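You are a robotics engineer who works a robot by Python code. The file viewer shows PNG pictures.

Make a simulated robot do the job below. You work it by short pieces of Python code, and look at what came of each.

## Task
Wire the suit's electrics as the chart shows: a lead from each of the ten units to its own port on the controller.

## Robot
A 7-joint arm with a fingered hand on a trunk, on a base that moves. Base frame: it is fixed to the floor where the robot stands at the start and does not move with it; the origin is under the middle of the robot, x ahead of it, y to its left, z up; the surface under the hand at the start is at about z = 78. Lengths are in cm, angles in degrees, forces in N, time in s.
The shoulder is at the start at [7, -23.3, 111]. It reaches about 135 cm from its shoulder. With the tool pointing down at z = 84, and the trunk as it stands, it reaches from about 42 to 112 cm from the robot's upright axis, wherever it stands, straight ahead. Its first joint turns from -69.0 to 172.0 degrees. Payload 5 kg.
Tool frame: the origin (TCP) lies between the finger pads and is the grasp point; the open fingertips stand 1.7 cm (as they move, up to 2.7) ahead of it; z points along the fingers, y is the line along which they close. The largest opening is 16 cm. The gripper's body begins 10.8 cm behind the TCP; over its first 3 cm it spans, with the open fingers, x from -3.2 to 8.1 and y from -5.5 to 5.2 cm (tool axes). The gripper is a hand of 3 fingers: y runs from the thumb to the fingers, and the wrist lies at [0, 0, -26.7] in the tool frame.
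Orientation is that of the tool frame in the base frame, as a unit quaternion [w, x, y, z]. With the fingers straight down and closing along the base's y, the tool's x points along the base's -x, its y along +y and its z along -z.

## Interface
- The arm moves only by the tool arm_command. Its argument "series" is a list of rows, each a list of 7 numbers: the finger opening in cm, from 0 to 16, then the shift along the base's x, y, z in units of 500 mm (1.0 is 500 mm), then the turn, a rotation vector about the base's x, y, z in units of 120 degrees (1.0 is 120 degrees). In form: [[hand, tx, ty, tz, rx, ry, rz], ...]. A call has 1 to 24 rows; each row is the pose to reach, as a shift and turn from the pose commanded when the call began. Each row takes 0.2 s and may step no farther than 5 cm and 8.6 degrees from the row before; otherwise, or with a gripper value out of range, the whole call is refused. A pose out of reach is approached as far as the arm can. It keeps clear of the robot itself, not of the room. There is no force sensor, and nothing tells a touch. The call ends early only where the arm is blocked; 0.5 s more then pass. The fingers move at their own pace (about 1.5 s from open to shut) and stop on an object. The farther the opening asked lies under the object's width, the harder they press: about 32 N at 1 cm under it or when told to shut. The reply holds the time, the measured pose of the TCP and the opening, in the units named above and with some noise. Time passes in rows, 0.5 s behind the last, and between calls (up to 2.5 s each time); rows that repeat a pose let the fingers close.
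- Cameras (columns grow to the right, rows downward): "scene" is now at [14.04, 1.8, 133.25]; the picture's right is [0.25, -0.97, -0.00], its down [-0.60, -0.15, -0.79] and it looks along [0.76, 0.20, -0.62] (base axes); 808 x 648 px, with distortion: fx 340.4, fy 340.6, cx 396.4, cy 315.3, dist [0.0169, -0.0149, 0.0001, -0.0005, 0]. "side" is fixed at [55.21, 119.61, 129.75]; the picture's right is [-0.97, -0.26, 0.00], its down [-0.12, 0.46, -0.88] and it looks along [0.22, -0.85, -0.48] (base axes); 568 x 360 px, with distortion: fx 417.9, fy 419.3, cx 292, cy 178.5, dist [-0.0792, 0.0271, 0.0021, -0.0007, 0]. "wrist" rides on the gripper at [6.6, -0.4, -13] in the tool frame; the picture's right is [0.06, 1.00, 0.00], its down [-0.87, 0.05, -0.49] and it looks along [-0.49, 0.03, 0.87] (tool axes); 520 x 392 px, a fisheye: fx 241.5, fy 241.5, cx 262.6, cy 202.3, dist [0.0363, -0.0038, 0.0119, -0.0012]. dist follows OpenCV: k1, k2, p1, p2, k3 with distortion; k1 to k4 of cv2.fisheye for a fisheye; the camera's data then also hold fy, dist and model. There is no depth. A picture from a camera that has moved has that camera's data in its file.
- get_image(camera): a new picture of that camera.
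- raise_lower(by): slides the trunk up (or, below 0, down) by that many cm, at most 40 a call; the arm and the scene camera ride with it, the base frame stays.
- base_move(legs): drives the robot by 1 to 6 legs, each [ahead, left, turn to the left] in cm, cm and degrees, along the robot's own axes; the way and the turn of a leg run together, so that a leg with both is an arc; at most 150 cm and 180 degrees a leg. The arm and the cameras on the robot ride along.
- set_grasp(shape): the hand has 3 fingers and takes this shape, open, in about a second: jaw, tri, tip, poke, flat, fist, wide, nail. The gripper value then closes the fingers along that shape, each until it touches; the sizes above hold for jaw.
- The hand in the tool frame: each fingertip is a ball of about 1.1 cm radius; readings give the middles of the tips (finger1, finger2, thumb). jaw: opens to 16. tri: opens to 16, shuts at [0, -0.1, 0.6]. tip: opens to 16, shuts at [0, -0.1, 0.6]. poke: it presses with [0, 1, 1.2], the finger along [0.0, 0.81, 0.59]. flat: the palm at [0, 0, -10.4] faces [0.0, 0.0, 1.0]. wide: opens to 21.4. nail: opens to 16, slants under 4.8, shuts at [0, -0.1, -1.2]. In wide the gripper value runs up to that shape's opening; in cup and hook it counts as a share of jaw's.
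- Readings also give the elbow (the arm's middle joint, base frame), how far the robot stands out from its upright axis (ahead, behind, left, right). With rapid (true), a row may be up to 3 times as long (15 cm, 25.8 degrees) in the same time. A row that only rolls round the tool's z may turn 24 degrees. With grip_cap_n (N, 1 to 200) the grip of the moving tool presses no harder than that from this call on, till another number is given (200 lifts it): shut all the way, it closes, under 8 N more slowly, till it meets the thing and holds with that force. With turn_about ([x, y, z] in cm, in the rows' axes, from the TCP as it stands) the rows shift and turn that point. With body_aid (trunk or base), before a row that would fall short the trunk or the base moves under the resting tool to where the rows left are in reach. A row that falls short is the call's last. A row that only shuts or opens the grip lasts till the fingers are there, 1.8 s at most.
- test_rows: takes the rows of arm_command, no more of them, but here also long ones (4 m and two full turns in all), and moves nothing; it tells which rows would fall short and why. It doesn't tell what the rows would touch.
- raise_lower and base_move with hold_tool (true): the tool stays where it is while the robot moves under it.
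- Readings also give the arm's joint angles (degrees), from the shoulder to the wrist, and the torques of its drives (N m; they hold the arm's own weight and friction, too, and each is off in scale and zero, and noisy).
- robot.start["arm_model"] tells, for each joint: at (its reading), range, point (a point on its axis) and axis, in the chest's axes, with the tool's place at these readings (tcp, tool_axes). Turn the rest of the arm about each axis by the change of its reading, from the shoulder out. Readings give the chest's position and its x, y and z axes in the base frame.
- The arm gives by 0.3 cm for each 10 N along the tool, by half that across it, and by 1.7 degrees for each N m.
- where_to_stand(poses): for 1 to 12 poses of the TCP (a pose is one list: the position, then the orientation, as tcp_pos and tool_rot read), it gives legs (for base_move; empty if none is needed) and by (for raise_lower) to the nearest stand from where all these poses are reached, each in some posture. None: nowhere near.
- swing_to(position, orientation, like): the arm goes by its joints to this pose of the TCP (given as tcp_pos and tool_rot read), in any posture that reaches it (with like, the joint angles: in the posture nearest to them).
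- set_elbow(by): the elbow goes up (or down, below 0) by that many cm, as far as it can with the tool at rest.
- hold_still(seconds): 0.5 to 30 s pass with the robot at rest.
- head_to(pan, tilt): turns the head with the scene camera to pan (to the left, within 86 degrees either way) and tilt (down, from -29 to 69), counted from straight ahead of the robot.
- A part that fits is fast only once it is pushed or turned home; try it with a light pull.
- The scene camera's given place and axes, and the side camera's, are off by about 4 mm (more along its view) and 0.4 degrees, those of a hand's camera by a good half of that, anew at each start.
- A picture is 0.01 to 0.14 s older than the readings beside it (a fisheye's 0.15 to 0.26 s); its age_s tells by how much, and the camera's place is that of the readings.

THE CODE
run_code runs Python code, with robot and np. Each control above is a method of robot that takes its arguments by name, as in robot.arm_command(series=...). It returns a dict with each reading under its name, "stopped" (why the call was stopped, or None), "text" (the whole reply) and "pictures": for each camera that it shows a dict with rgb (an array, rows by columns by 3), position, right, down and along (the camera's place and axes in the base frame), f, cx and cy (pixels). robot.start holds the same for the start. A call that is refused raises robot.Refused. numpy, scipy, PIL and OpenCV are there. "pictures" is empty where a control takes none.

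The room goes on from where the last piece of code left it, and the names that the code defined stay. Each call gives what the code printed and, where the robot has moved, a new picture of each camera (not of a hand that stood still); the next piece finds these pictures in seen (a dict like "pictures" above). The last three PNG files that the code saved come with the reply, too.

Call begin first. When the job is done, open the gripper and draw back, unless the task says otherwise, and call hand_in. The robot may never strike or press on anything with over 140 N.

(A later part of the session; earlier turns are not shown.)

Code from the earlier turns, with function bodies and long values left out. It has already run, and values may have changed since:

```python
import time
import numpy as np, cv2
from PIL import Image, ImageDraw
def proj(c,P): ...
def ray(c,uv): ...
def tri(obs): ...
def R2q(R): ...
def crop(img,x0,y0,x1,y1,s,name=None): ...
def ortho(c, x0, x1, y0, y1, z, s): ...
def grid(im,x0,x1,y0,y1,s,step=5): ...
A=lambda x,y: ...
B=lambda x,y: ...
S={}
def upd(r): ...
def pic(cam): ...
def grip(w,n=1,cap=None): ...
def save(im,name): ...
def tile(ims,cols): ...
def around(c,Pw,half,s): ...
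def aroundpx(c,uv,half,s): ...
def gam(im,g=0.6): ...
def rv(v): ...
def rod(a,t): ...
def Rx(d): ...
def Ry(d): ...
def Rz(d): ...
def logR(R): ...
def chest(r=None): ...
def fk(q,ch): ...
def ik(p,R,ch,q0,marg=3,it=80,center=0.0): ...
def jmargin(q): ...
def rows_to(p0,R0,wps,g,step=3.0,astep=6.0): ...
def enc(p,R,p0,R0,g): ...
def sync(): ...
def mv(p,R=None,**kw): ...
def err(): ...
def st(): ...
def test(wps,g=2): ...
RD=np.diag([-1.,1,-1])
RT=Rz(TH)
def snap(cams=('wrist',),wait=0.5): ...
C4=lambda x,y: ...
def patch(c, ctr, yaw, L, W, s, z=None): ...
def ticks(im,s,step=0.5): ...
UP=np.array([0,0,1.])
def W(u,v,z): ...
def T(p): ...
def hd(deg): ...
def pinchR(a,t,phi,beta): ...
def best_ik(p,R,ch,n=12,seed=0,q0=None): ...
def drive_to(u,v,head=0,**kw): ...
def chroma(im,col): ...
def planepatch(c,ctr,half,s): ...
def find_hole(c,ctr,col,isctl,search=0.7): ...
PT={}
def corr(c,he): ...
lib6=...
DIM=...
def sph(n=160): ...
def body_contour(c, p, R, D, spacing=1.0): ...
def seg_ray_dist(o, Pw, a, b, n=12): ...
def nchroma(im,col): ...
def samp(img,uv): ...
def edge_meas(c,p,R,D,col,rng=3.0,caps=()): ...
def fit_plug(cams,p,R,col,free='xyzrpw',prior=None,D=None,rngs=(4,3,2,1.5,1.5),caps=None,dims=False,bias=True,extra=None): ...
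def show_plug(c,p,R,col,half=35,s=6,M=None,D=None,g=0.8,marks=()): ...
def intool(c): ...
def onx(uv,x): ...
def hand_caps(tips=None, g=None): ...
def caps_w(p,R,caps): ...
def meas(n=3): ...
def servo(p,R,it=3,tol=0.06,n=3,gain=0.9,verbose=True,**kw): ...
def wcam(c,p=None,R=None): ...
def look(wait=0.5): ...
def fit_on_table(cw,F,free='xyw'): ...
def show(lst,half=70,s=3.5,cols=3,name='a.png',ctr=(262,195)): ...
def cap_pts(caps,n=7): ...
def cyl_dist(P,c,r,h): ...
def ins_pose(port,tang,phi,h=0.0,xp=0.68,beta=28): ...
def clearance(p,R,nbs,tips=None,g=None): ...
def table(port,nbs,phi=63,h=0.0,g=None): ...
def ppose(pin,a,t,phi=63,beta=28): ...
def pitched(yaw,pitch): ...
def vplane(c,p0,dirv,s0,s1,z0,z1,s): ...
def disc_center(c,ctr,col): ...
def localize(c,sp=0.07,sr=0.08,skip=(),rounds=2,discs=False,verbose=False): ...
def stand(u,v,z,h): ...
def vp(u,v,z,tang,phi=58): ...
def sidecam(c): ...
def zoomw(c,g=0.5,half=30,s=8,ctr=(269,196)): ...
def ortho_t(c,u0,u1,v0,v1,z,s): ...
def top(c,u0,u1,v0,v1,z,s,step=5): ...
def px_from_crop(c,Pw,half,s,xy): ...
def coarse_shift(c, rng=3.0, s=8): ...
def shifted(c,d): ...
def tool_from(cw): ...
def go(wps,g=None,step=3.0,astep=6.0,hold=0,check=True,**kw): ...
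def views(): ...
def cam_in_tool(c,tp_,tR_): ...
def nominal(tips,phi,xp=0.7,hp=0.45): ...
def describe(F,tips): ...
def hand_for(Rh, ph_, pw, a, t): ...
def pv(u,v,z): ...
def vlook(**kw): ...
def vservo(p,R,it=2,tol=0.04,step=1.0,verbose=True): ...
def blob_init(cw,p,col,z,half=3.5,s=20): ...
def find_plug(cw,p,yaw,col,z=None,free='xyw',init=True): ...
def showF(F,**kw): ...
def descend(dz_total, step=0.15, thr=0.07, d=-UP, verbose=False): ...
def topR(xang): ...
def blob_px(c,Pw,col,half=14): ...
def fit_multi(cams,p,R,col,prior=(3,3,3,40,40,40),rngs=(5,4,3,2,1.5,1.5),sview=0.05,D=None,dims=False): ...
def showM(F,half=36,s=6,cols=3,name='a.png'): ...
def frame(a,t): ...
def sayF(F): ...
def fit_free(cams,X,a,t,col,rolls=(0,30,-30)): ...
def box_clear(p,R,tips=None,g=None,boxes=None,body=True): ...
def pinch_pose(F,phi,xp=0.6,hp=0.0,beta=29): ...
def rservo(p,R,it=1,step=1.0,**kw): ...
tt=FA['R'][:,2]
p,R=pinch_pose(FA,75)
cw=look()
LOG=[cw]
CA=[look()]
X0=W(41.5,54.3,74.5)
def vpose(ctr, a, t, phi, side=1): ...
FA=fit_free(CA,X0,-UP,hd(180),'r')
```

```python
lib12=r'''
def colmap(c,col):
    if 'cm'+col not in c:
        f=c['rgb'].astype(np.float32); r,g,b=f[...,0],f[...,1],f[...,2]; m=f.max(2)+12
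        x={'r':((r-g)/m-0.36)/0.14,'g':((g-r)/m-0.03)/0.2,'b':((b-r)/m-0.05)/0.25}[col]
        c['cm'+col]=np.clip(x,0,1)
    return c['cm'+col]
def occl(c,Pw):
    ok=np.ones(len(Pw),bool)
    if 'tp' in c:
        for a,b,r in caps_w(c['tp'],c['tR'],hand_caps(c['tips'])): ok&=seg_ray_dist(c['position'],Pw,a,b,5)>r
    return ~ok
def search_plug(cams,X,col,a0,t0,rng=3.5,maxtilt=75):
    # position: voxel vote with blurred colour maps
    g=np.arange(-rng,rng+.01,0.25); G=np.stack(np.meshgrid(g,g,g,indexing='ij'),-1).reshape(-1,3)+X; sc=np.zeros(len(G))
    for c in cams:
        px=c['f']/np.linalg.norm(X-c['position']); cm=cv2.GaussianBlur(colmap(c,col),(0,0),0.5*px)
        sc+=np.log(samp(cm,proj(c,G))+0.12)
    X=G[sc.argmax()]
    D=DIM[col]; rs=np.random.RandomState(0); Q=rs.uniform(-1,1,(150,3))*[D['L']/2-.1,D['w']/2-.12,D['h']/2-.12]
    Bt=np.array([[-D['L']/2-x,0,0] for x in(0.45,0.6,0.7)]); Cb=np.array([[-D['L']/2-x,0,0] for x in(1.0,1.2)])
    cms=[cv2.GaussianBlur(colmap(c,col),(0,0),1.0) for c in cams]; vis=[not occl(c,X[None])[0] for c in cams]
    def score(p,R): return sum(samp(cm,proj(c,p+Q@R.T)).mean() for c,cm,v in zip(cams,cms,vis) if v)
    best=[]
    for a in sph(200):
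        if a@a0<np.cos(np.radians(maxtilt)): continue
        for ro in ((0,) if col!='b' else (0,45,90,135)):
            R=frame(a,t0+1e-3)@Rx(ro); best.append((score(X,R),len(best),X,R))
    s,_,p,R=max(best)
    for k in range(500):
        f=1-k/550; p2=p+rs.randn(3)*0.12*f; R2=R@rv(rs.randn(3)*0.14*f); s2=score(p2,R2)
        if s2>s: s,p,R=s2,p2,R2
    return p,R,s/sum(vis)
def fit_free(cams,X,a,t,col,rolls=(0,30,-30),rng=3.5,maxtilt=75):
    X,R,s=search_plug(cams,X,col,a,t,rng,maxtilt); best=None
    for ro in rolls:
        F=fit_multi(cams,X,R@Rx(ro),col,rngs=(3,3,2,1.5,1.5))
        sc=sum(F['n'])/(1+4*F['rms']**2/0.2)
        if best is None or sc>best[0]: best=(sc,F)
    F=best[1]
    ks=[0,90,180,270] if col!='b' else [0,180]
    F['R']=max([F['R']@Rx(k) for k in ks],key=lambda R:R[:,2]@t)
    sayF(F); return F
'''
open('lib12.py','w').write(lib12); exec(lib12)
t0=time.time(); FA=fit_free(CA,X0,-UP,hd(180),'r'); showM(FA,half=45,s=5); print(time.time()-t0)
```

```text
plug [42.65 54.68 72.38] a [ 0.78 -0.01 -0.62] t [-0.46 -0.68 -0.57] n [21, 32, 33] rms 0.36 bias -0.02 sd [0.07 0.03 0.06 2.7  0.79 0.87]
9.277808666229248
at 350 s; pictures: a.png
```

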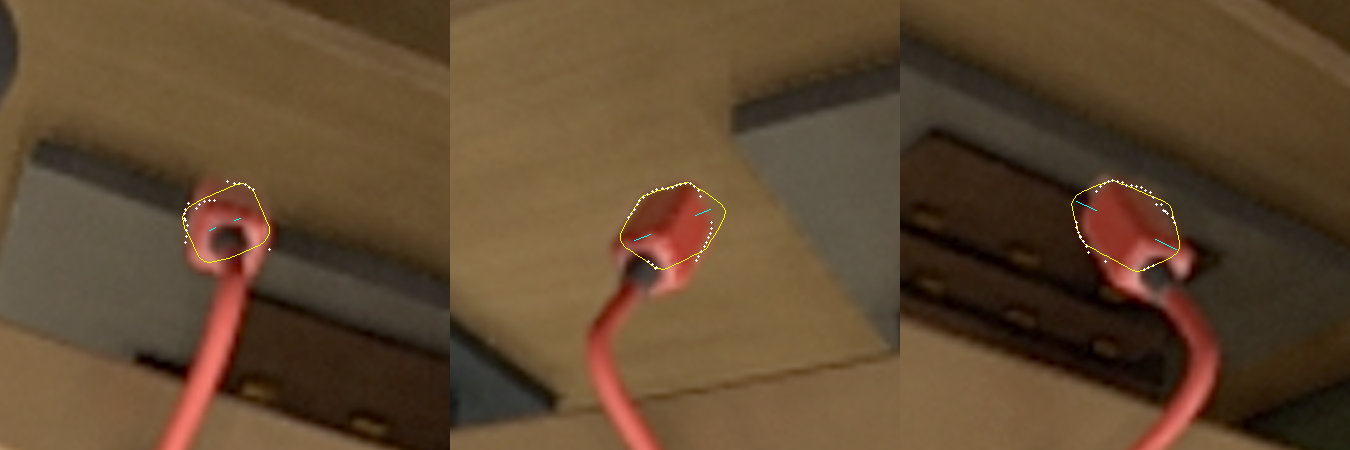

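```python
lib13=r'''
def lin(f,col):
    r,g,b=f[...,0],f[...,1],f[...,2]
    return {'r':lambda:r-g-0.8*np.maximum(g-b,-10),'g':lambda:g-0.7*r-0.3*b,'b':lambda:b-0.75*r-0.15*g}[col]()
def colmap(c,col):
    if 'cn'+col not in c:
        f=c['rgb'].astype(np.float32); x=lin(f,col)/(f.max(2)+14)
        lo,hi={'r':(0.19,0.33),'g':(0.08,0.22),'b':(0.14,0.30)}[col]
        c['cn'+col]=np.clip((x-lo)/(hi-lo),0,1)
    return c['cn'+col]
def nchroma(im,col): return lin(im.astype(np.float32),col)
def hull_px(c,p,R,D):
    h=np.array([D['L'],D['w'],D['h']])/2; r=D['rad']*0.6; cs=[]
    for i in(-1,1):
        for j in(-1,1):
            for k in(-1,1):
                for e in np.eye(3): cs.append(np.array([i,j,k])*(h-r*(1-e)))
    return proj(c,p+np.array(cs)@R.T)
def search_plug(cams,X,col,a0,t0,rng=3.5,maxtilt=75):
    g=np.arange(-rng,rng+.01,0.25); G=np.stack(np.meshgrid(g,g,g,indexing='ij'),-1).reshape(-1,3)+X; sc=np.zeros(len(G))
    for c in cams:
        px=c['f']/np.linalg.norm(X-c['position']); cm=cv2.GaussianBlur(colmap(c,col),(0,0),0.5*px)
        sc+=np.log(samp(cm,proj(c,G))+0.12)
    X=G[sc.argmax()]; D=DIM[col]; rs=np.random.RandomState(0); VW=[]
    for c in cams:
        px=c['f']/np.linalg.norm(X-c['position']); hf=int(px*2.8); u0=np.round(proj(c,X)[0]).astype(int); s=max(1,int(round(14/px)))
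        yy,xx=np.mgrid[0:2*hf*s,0:2*hf*s]; uv=np.stack([u0[0]-hf+xx/s,u0[1]-hf+yy/s],-1)
        cm=samp(colmap(c,col),uv); Pw=c['position']+ray(c,uv.reshape(-1,2))*np.linalg.norm(X-c['position']); oc=occl(c,Pw).reshape(cm.shape)
        wgt=np.where(oc,0,cm-0.5).astype(np.float32); gray=samp(c['rgb'].max(2).astype(np.float32),uv)
        dark=np.where(oc,0,(1-cm)*np.clip((120-gray)/50,0,1)).astype(np.float32); VW.append((c,u0-hf,s,px,wgt,dark))
    L=D['L']/2
    def score(p,R):
        tot=0
        for c,o,s,px,wgt,dark in VW:
            m=np.zeros(wgt.shape,np.uint8); cv2.fillConvexPoly(m,cv2.convexHull(((hull_px(c,p,R,D)-o)*s*16).astype(np.int32)),1,shift=4)
            b=np.zeros(wgt.shape,np.uint8); q=((proj(c,[p-R[:,0]*(L+.15),p-R[:,0]*(L+.6)])-o)*s*16).astype(int); cv2.line(b,tuple(q[0].tolist()),tuple(q[1].tolist()),1,max(1,int(px*s*0.5)),shift=4)
            if (c['position']-p)@R[:,0]<0: m[b>0]=0
            else: b[m>0]=0
            tot+=((m*wgt).sum()+0.7*(b*(dark-0.4)).sum())/(px*s)**2
        return tot
    best=[]
    for a in sph(160):
        if a@a0<np.cos(np.radians(maxtilt)): continue
        for ro in ((0,45) if col!='b' else (0,45,90,135)):
            R=frame(a,t0+1e-3)@Rx(ro); best.append((score(X,R),len(best),X,R))
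    best.sort(reverse=True); res=[]
    for s,_,p,R in best[:3]:
        for k in range(260):
            f=1-k/290; p2=p+rs.randn(3)*0.1*f; R2=R@rv(rs.randn(3)*[0.2,0.1,0.1]*f); s2=score(p2,R2)
            if s2>s: s,p,R=s2,p2,R2
        res.append((s,len(res),p,R))
    s,_,p,R=max(res); return p,R,s
'''
open('lib13.py','w').write(lib13); exec(lib13)
src=lib6[lib6.index('def edge_meas'):lib6.index('def fit_plug')].replace("/np.sqrt(cv2.GaussianBlur(f.max(2),(0,0),0.5)+20)*12","/np.sqrt(cv2.GaussianBlur(f.max(2),(0,0),2.0)+20)*12").replace("'ch'+col","'ce'+col")
exec(src); open('lib13.py','a').write(src)
t0=time.time(); FA=fit_free(CA,X0,-UP,hd(180),'r',rolls=(0,)); showM(FA,half=45,s=5); print(time.time()-t0)
```

```text
plug [42.23 54.66 72.92] a [ 0.53 -0.07 -0.84] t [-0.84 -0.11 -0.53] n [43, 29, 50] rms 0.27 bias 0.51 sd [0.06 0.03 0.06 2.36 0.79 0.72]
6.98056435585022
at 350 s; pictures: a.png
```

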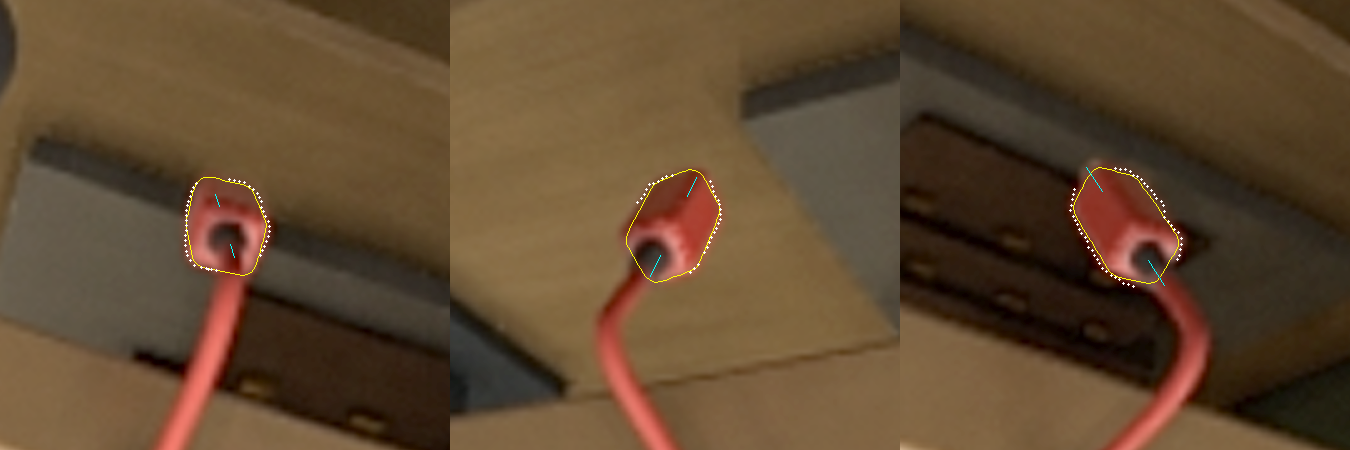

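```python
def groove(F,phi=75,xp=0.45):
    a,t=F['R'][:,0],F['R'][:,2]; return vpose(F['p']-xp*a,a,t,phi)
p,R=groove(FA); print(box_clear(p,R,g=2.8,boxes=['table','tray']))
back=-R[:,2]*0.7+R[:,0]*0.7
print(test([(p+4*back,R),(p,R)],3))
S['off']=np.zeros(3)
mv(p+5*back,R,g=3.2); cw=rservo(p+2.5*back,R); CA.append(cw)
FA=fit_multi(CA,FA['p'],FA['R'],'r',rngs=(3,2,1.5)); sayF(FA)
p,R=groove(FA)
cw=rservo(p,R,step=0.5); LOG=[cw]; print(T(p-S['mp']),S['tips'].tolist()); st()
save(show_plug(cw,FA['p'],FA['R'],'r',half=50,s=7,g=0.6),'a.png')
```

```text
{'table': 0.69, 'tray': 3.81}
every row is in reach
fingertips at the last pose, as now bent (base frame): [[50.0, 51.4, 71.7], [52.1, 51.4, 73.9], [49.9, 42.4, 74.0]]
 plug [42.18 54.65 72.93] a [ 0.54 -0.03 -0.84] t [-0.84  0.03 -0.54] n [45, 43, 49, 70] rms 0.24 bias 0.65 sd [0.06 0.03 0.04 1.14 0.54 0.37]
[ 0.1  -0.05  0.12] [[1.52, 2.59, 0.75], [-1.58, 2.64, 0.59], [0.05, -2.86, 0.5]]
t 358.3 p [49.89 47.01 73.49] err [ 0.04  0.17 -0.1 ] [0.11 0.09 0.04] q [ 101.2   21.1 -140.2  134.   -71.4  -66.5  120.3] g 3.15
at 358 s; pictures: scene, wrist, side, a.png
```

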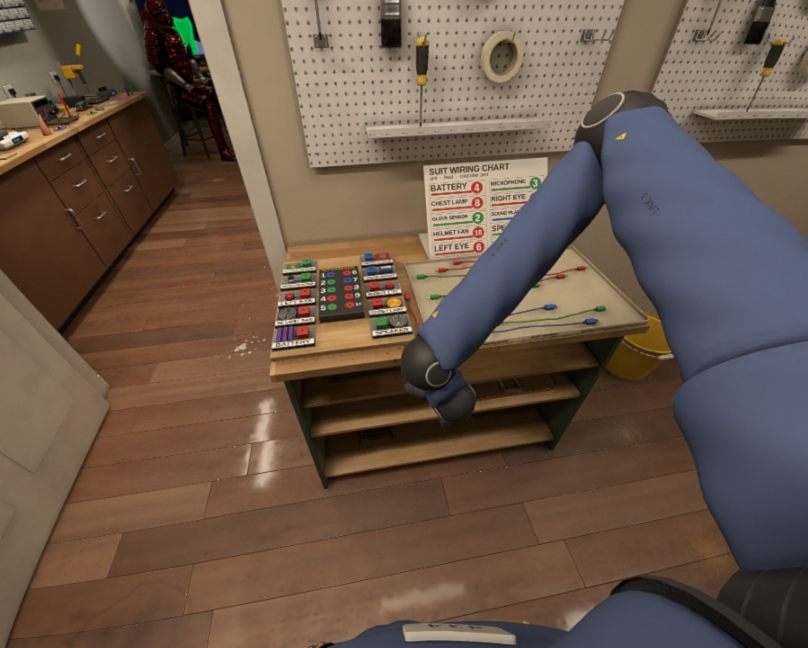

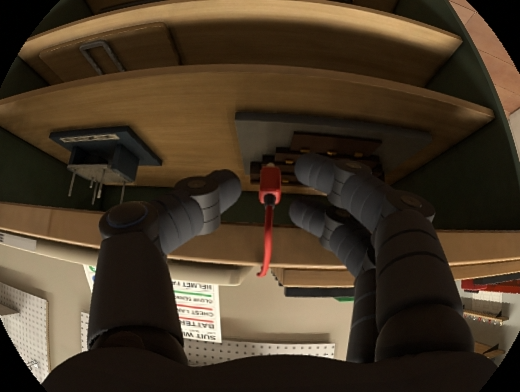

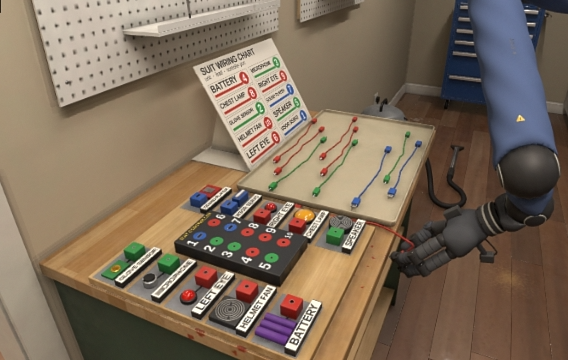

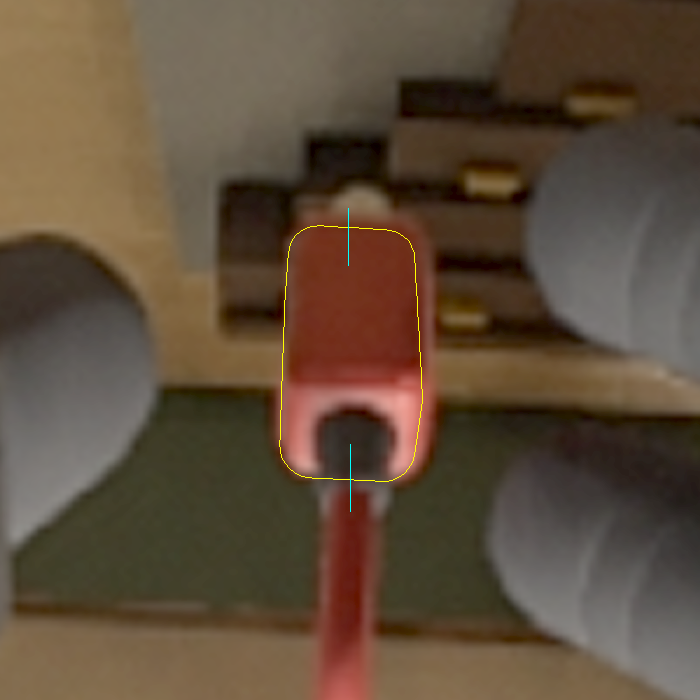

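```python
mv(S['cp']+(p-S['mp'])*0.5); LOG=[]
for w,cap in [(1.6,6),(1.0,6),(0.4,6),(0.0,14)]:
    grip(w,3,cap=cap); LOG.append(look()); print(w,cap,S['r']['grip_width'],S['tips'].tolist())
mv(S['cp']+W(-2.5,0,3),step=0.7); LOG.append(look()); print(S['tips'].tolist())
mv(*vpose(W(39,54.7,86),-UP,hd(180),75),step=1.5); LOG.append(look()); print(S['tips'].tolist())
save(tile([zoomw(c,ctr=(269,190)) for c in LOG],3),'a.png')
```

```text
1.6 6 1.76 [[1.52, 1.8, 0.58], [-1.55, 1.91, 0.55], [-0.04, -2.03, 0.43]]
1.0 6 0.96 [[1.46, 1.64, 0.6], [-1.44, 1.58, 0.62], [-0.04, -1.74, 0.54]]
0.4 6 0.39 [[1.49, 1.08, 0.44], [-1.49, 1.17, 0.54], [-0.06, -1.03, 0.46]]
0.0 14 0.01 [[1.53, 0.59, 0.44], [-1.48, 0.67, 0.35], [-0.04, -0.51, 0.13]]
[[1.53, 0.59, 0.44], [-1.48, 0.67, 0.35], [-0.04, -0.51, 0.13]]
[[1.45, 0.41, 0.4], [-1.44, 0.47, 0.53], [0.02, -0.4, 0.27]]
at 372 s; pictures: scene, wrist, side, a.png
```

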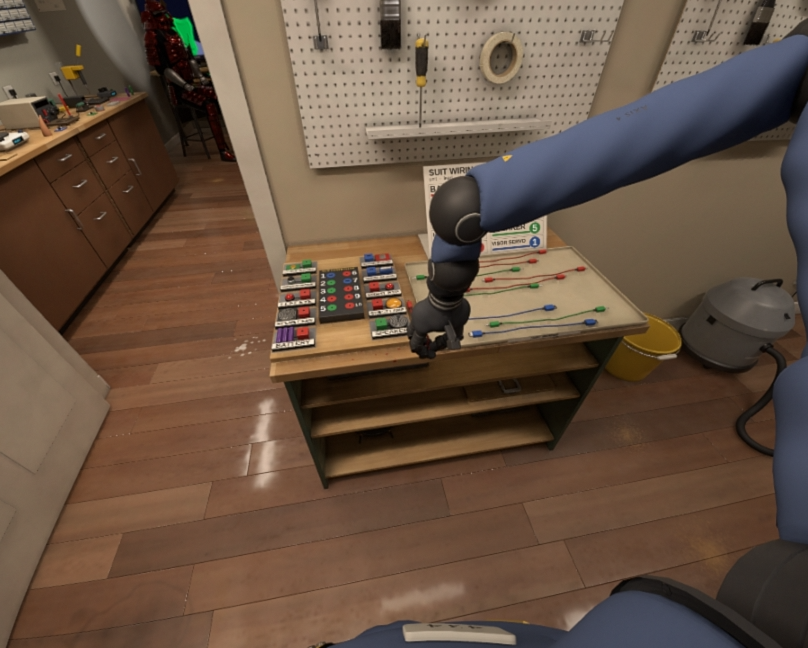

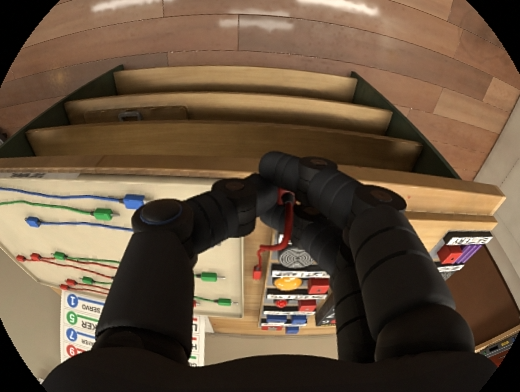

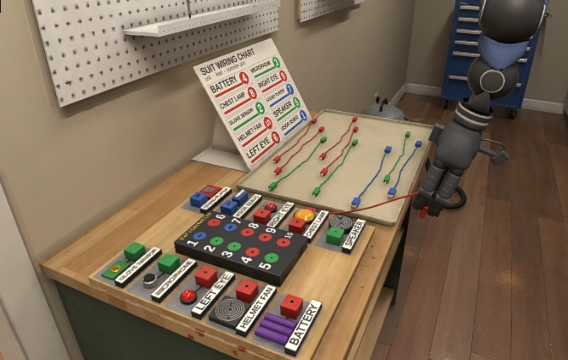

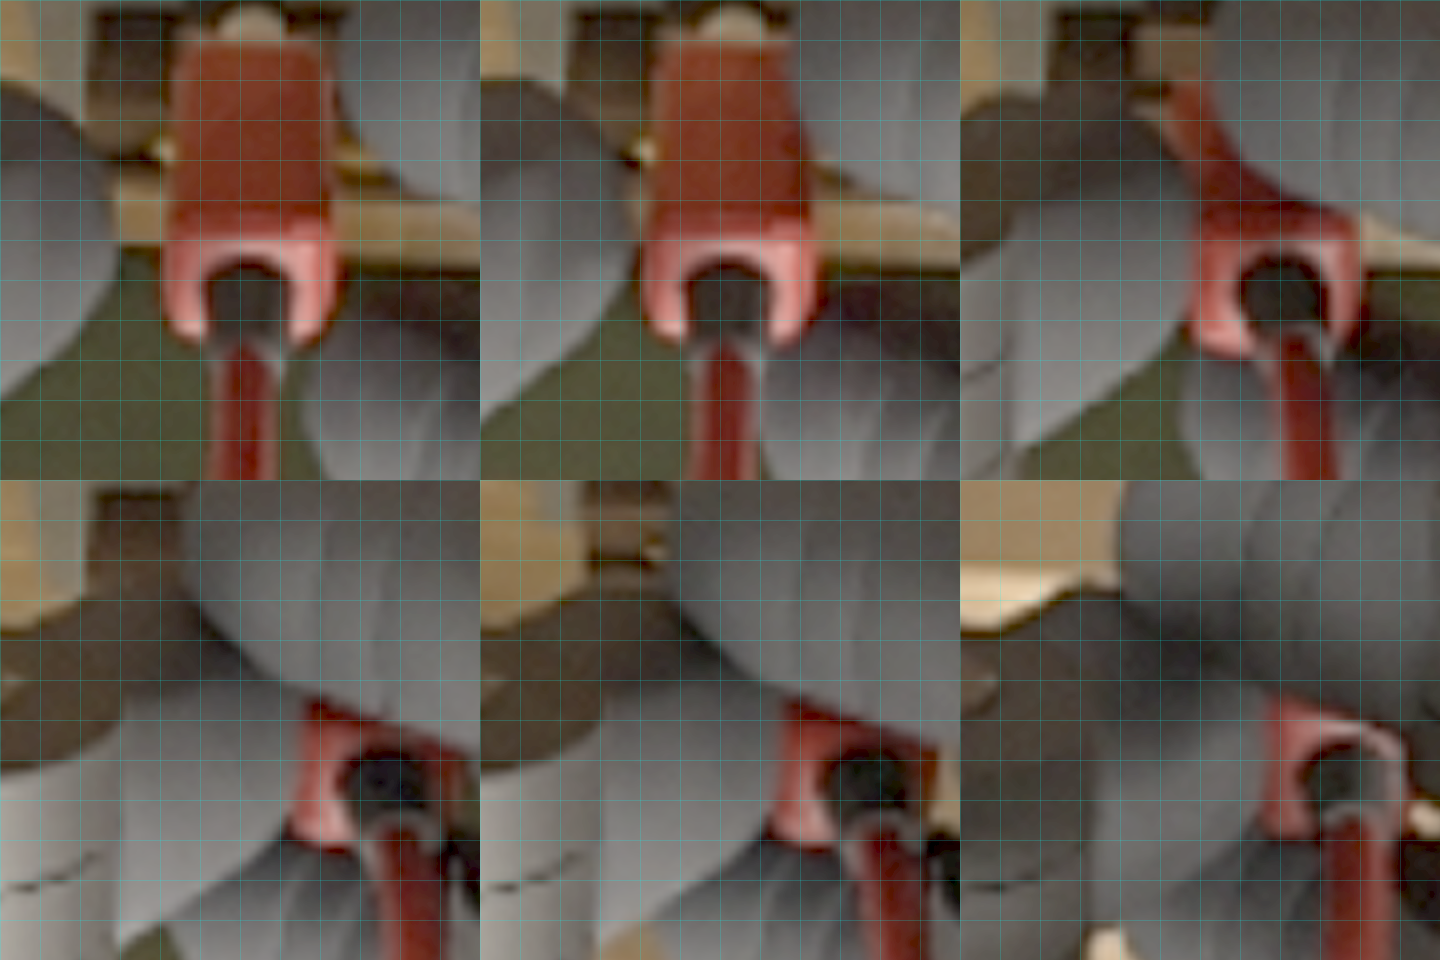

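```python
mv(*vpose(W(40.3,54.2,75.5),-UP,hd(180),70),step=1.5); LOG=[look()]
for w in (1.5,3,6):
    grip(w,3,cap=10); LOG.append(look()); print(S['tips'].tolist())
show(LOG,half=80,s=4,cols=2)
```

```text
[[1.46, 1.74, 0.51], [-1.45, 1.72, 0.56], [-0.06, -2.0, 0.49]]
[[1.49, 2.48, 0.74], [-1.5, 2.54, 0.55], [-0.03, -2.64, 0.57]]
[[1.52, 3.86, 0.54], [-1.51, 3.92, 0.74], [0.02, -4.15, 0.53]]
at 381 s; pictures: scene, wrist, side, a.png
```

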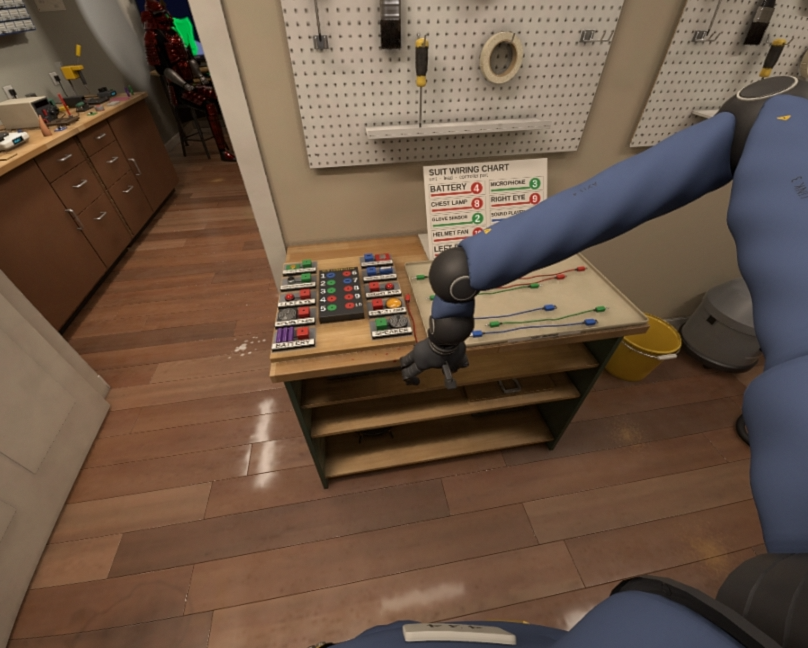

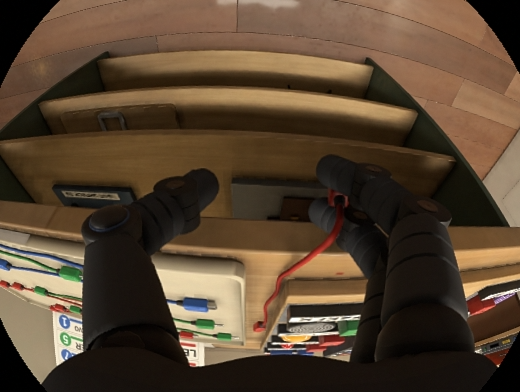

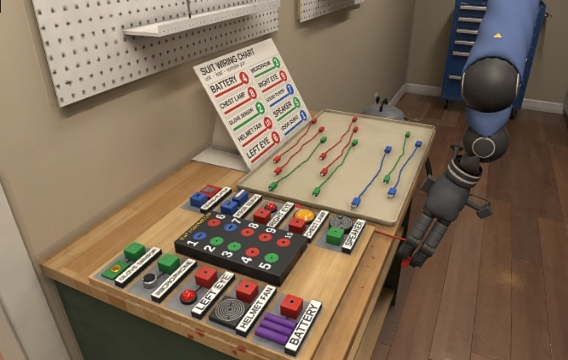

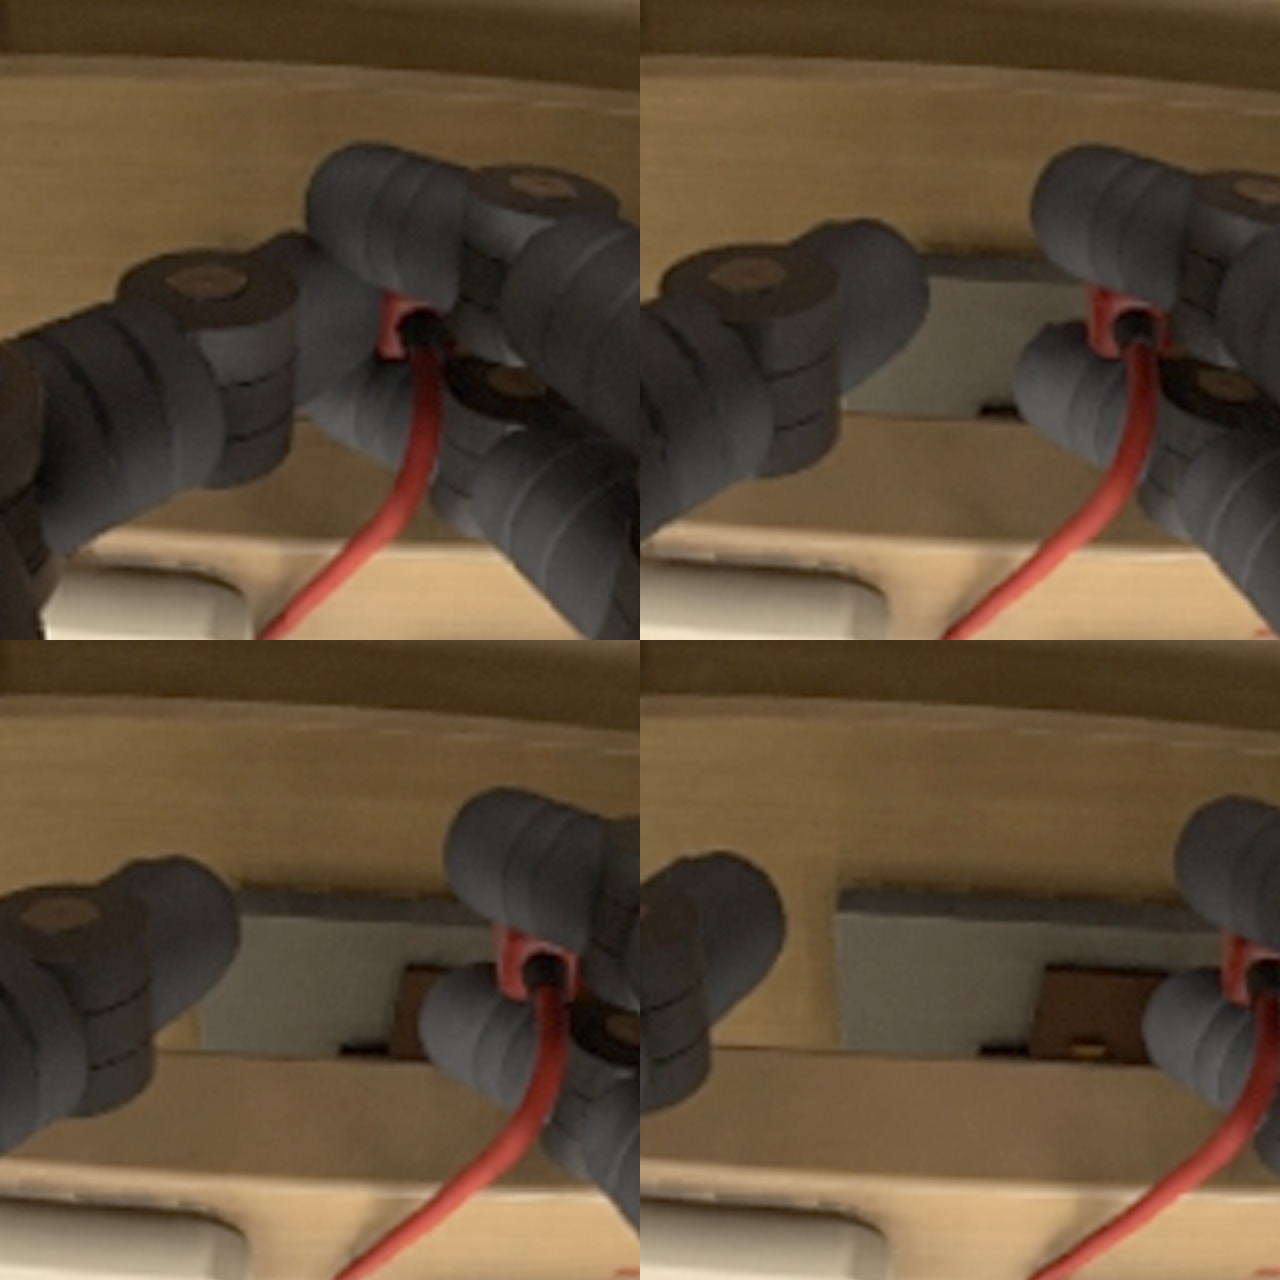

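```python
grip(4,3)
def tpose(u,v,z,xang,lean=0): 
    return W(u,v,z),RT@Rz(xang)@Ry(lean)@Rz(180)@RD
go([(W(38,55,84),S['cR']),tpose(44,60,94,180,10),tpose(52,70,97,180,0)],step=2)
PV=[]
for xang,lean in [(180,0),(-135,0),(-75,10),(-30,0)]:
    go([tpose(52,72,97,xang,lean)],step=2,astep=7); cw=look(1.0); cd=sidecam(pic('side')); cwl=localize(cw,verbose=True)
    tp_,tR_=tool_from(cwl); PV.append((tp_,tR_,cd,cwl)); print(S['tips'].tolist(),S['q'])
Pt=np.array([0,3.2,2.0])
save(tile([gam(around(v[2],v[0]+v[1]@Pt,22,15),0.7) for v in PV],2),'a.png')
```

```text
loc ['p7', 'p8', 'p4', 'p9', 'p10', 'leye', 'reye', 'speaker'] [ 0.05  0.03  0.03 -0.02  0.02  0.01] 0.02
[[1.5, 3.12, 0.65], [-1.48, 3.17, 0.57], [-0.04, -3.13, 0.48]] [ 116.9   17.4 -114.1   99.3  -70.9   22.6   80.2]
loc ['p5', 'leye', 'reye', 'fan', 'chest', 'speaker'] [-0.02 -0.04  0.03  0.05  0.01 -0.05] 0.07
[[1.55, 2.98, 0.76], [-1.54, 3.05, 0.59], [-0.04, -3.13, 0.48]] [ 120.3   16.1 -119.1  100.   -65.6   24.9   37. ]
loc ['p1', 'p6', 'p2', 'p7', 'p3', 'p8', 'p4', 'p9', 'p5', 'p10', 'mic', 'leye', 'fan', 'chest', 'speaker'] [-0.03 -0.07 -0.11  0.09 -0.07 -0.01] 0.09
[[1.51, 2.98, 0.6], [-1.54, 3.05, 0.59], [-0.04, -3.13, 0.48]] [ 122.7   20.1 -124.3  101.9  -52.2   29.2  -21.6]
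loc ['p3', 'p4', 'p9', 'p5', 'p10', 'leye', 'fan', 'chest', 'batt', 'speaker'] [-0.01 -0.18  0.04  0.04 -0.01 -0.01] 0.05
[[1.51, 3.1, 0.71], [-1.53, 2.91, 0.54], [-0.04, -3.13, 0.48]] [ 125.4   13.6 -126.9  101.4  -56.4   27.9  -64.6]
at 398 s; pictures: scene, wrist, side, a.png
```

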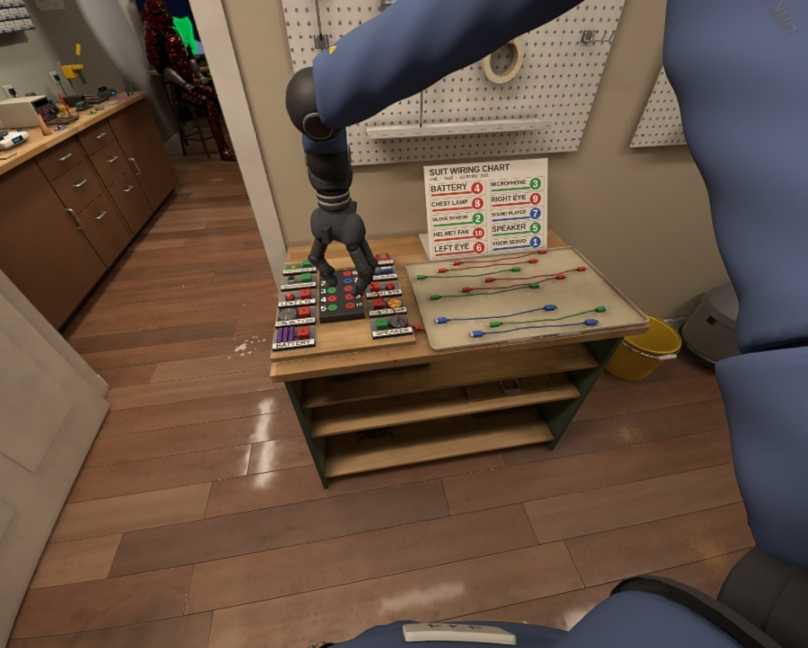

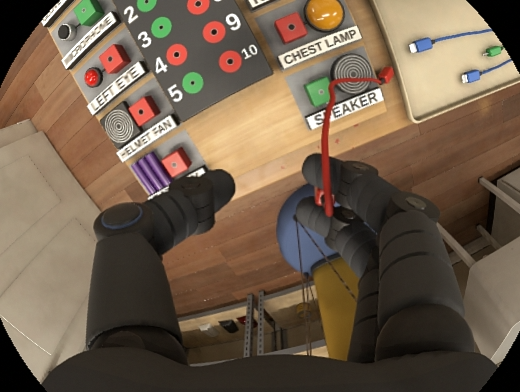

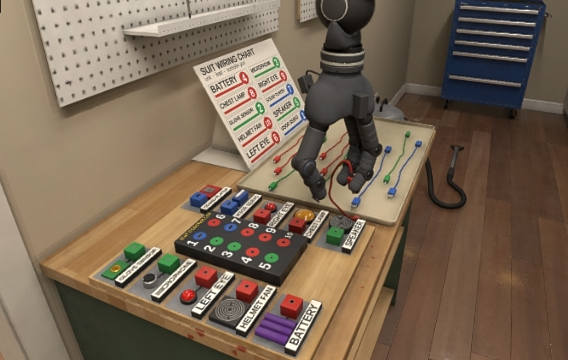

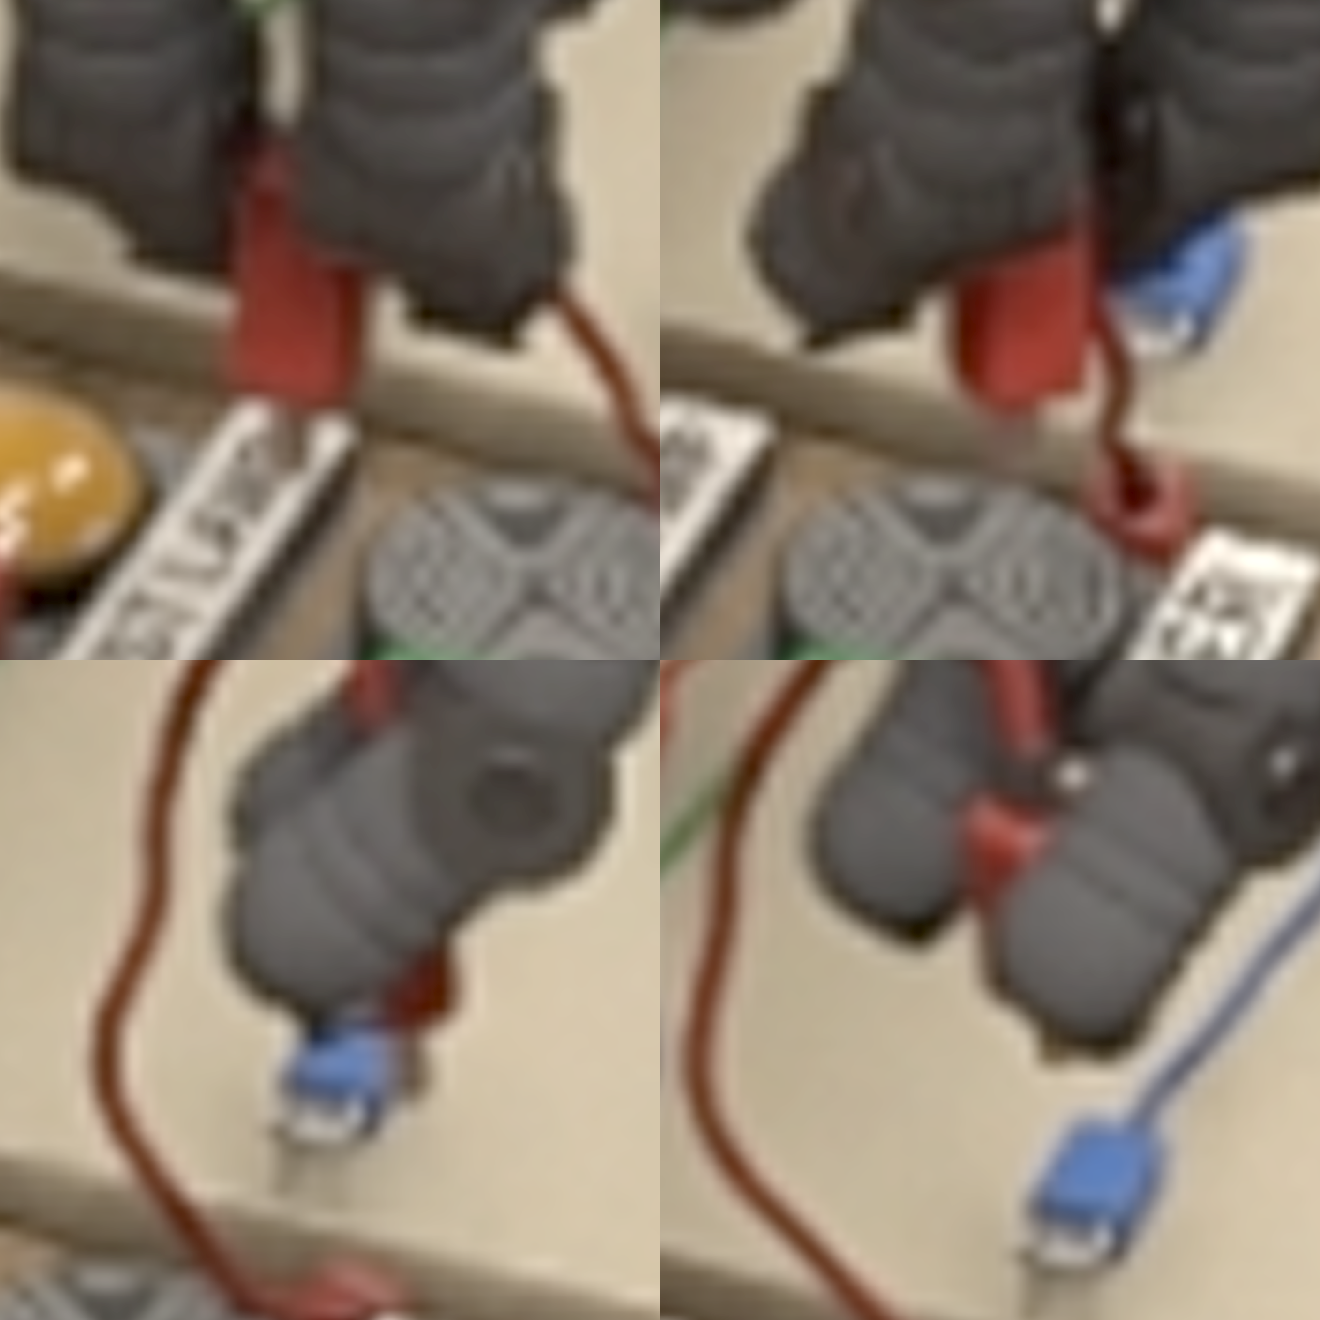

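```python
cams=[cam_in_tool(v[2],v[0],v[1]) for v in PV]
uvs=[px_from_crop(c,Pt,22,15,xy) for c,xy in zip(cams,[(283,468),(352,450),(405,440)])]
X,e=tri(list(zip(cams[:3],uvs))); print('tip',X,e)
for c in cams: c['tp']=np.zeros(3); c['tR']=np.eye(3); c['tips']=np.array([[1.5,3.05,.62],[-1.5,3.05,.62],[0,-3.13,.48]])
a0=np.array([0,0.15,1.]); R0_=frame(a0,np.array([1.,0,0]))
FH=fit_multi(cams,X-2.2*R0_[:,0],R0_,'r',prior=(.3,.3,.3,10,10,10),rngs=(2,2,1.5,1.5))
print(FH['p'],FH['R'].T,FH['n'],FH['rms'],FH['sd'],'tip',FH['p']+2.2*FH['R'][:,0])
showM(FH,half=20,s=16,cols=2)
```

```text
tip [-0.12  4.06  3.08] [0.6519265013290566, 0.9474073464268089, 0.2990369487506362]
[-0.05  3.84  0.93] [[-0.05 -0.    1.  ]
 [-0.12 -0.99 -0.01]
 [ 0.99 -0.12  0.05]] [18, 16, 5, 0] 0.2946566289579477 [0.05 0.09 0.06 4.96 2.85 4.91] tip [-0.17  3.84  3.12]
at 398 s; pictures: a.png
```

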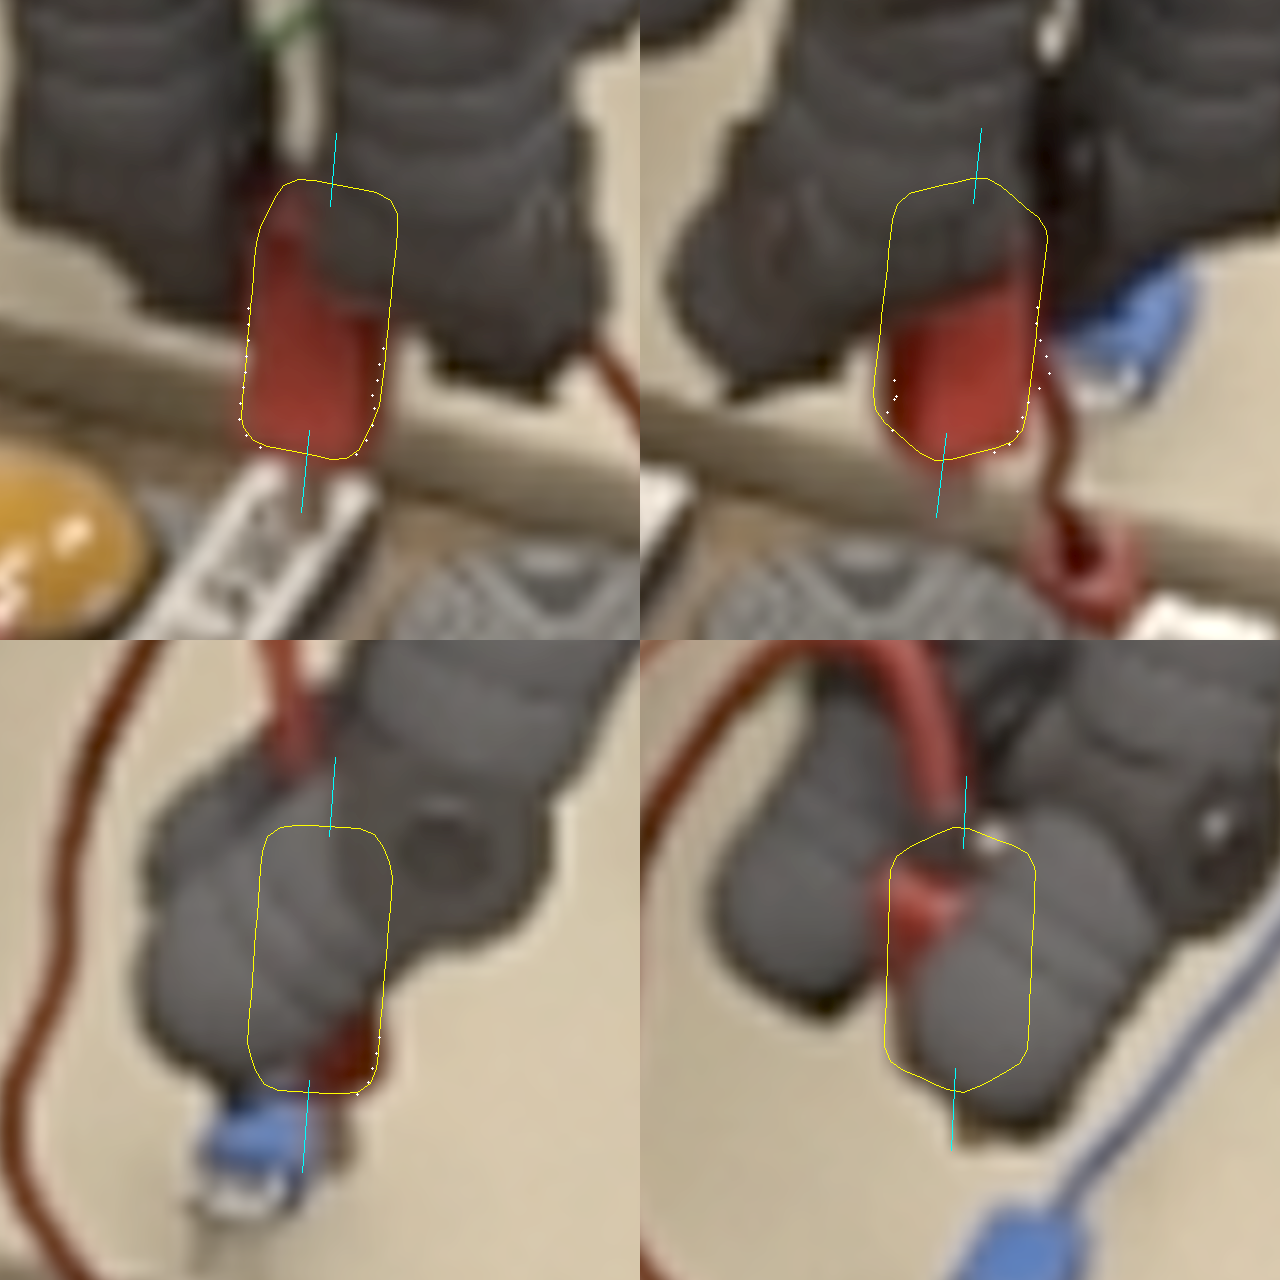

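```python
tipT=np.array([-0.12,4.1,3.1]); Rh=frame(np.array([-0.03,0.14,1.]),np.array([1.,0,0]))
def at_port(port,h,tang,du=0,dv=0): return hand_for(Rh,tipT,W(*(PT[port]+[du,dv,h])),-UP,hd(tang))
go([tpose(52,72,97,-110),tpose(56,66,95,-170),at_port('chest',5,190)],step=2)
S['off']=np.zeros(3)
vservo(*at_port('chest',1.5,190),it=1); cw=vservo(*at_port('chest',0.4,190),it=1)
def sideview(Pw,half=16,s=20,marks=(),g=0.75):
    cd=sidecam(pic('side')); im=Image.fromarray(gam(around(cd,Pw,half,s),g)); d=ImageDraw.Draw(im); u0=proj(cd,Pw)[0]
    for m in marks:
        x,y=(proj(cd,m)[0]-u0+half)*s-.5; d.line([x-6,y,x+6,y],fill=(0,255,255)); d.line([x,y-6,x,y+6],fill=(0,255,255))
    return im
hole=W(*PT['chest']); tipw=S['vp']+S['vR']@tipT
save(sideview(hole+UP,marks=[hole,tipw]),'a.png')
```

```text
vservo [-0.06 -0.13  0.08] [ 0.04 -0.35  0.11] 8
  vservo [-0.05  0.03  0.03] [ 0.02 -0.35  0.1 ] 7
  vservo [ 0.03 -0.05 -0.07] [ 0.02 -0.31  0.11] 7
  vservo [-0.   -0.01  0.04] [-0.01 -0.32  0.09] 6
at 410 s; pictures: scene, wrist, side, a.png
```

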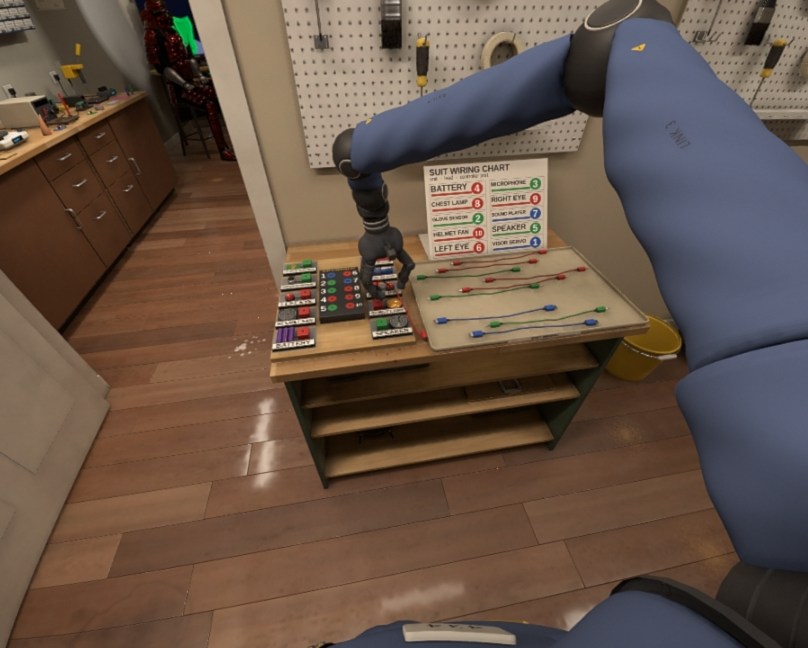

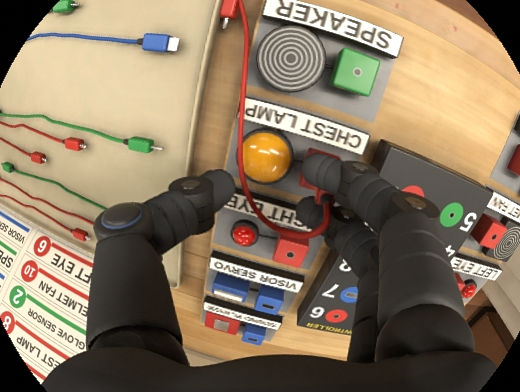

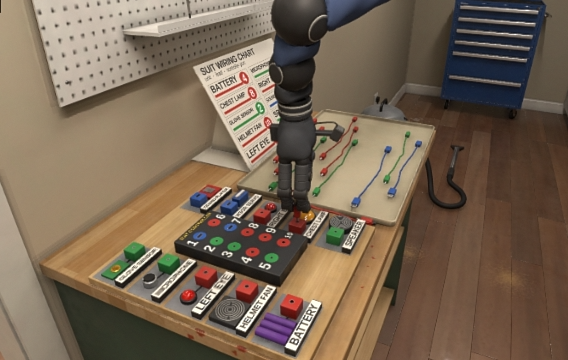

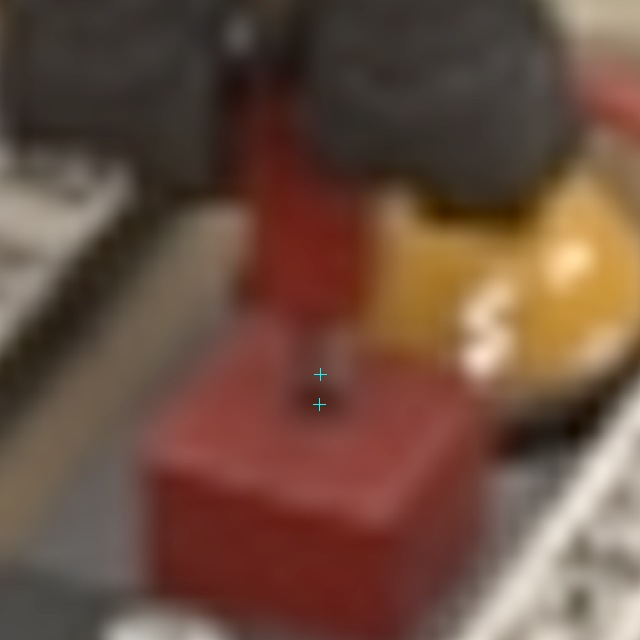

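```python
def jac():
    pp,RR,pts,axs=fk(S['q'],chest()); return np.cross(axs,pp-pts).T/100
def push(n,step=0.15,ims=None,hole=None,stop=0.3,lag0=None,d=-UP):
    cw=vlook(); l0=S['cp']-S['vp'] if lag0 is None else lag0; tau0=np.array(S['r']['joint torques']); J=jac(); t0=S['tips'].copy()
    for k in range(n):
        mv(S['cp']+d*step); cw=vlook(); lag=(S['vp']-S['cp'])+l0
        dt=np.array(S['r']['joint torques'])-tau0; fz=-(J[2]@dt)/(J[2]@J[2])
        tw=S['vp']+S['vR']@tipT
        print('  tip-hole',T(tw-hole),'lag',T(lag),'Fz %.1f'%fz,(np.abs(S['tips']-t0).max(1)>1e-6).astype(int),cw['nl']); t0=S['tips'].copy()
        if ims is not None: ims.append(sideview(hole+UP,half=14,s=12,marks=[hole,tw]))
        if lag@(-d)>stop: break
    return l0
ims=[]; l0=push(10,ims=ims,hole=hole); save(tile(ims,4),'a.png')
```

```text
tip-hole [-0.09  0.05  0.21] lag [-0.08  0.05 -0.01] Fz -0.1 [1 0 0] 6
  tip-hole [-0.07  0.07  0.07] lag [-0.06  0.07  0.01] Fz -0.9 [0 1 0] 6
  tip-hole [-0.04  0.05 -0.08] lag [-0.02  0.04  0.01] Fz 1.7 [1 0 0] 6
  tip-hole [-0.01  0.08 -0.18] lag [0.   0.07 0.06] Fz 0.9 [1 0 0] 6
  tip-hole [-0.04  0.05 -0.26] lag [-0.03  0.04  0.12] Fz 3.6 [1 1 0] 6
  tip-hole [-0.02  0.01 -0.34] lag [-0.01 -0.01  0.18] Fz 4.5 [1 1 0] 6
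  tip-hole [-0.06  0.05 -0.49] lag [-0.05  0.02  0.18] Fz 5.2 [1 1 0] 6
  tip-hole [-0.04  0.02 -0.79] lag [-0.03  0.01  0.04] Fz 2.5 [1 1 0] 6
  tip-hole [-0.02  0.06 -0.88] lag [-0.01  0.05  0.1 ] Fz 1.6 [1 1 0] 6
  tip-hole [ 0.01  0.1  -0.96] lag [0.02 0.07 0.16] Fz 4.4 [1 1 0] 6
at 422 s; pictures: scene, wrist, side, a.png
```

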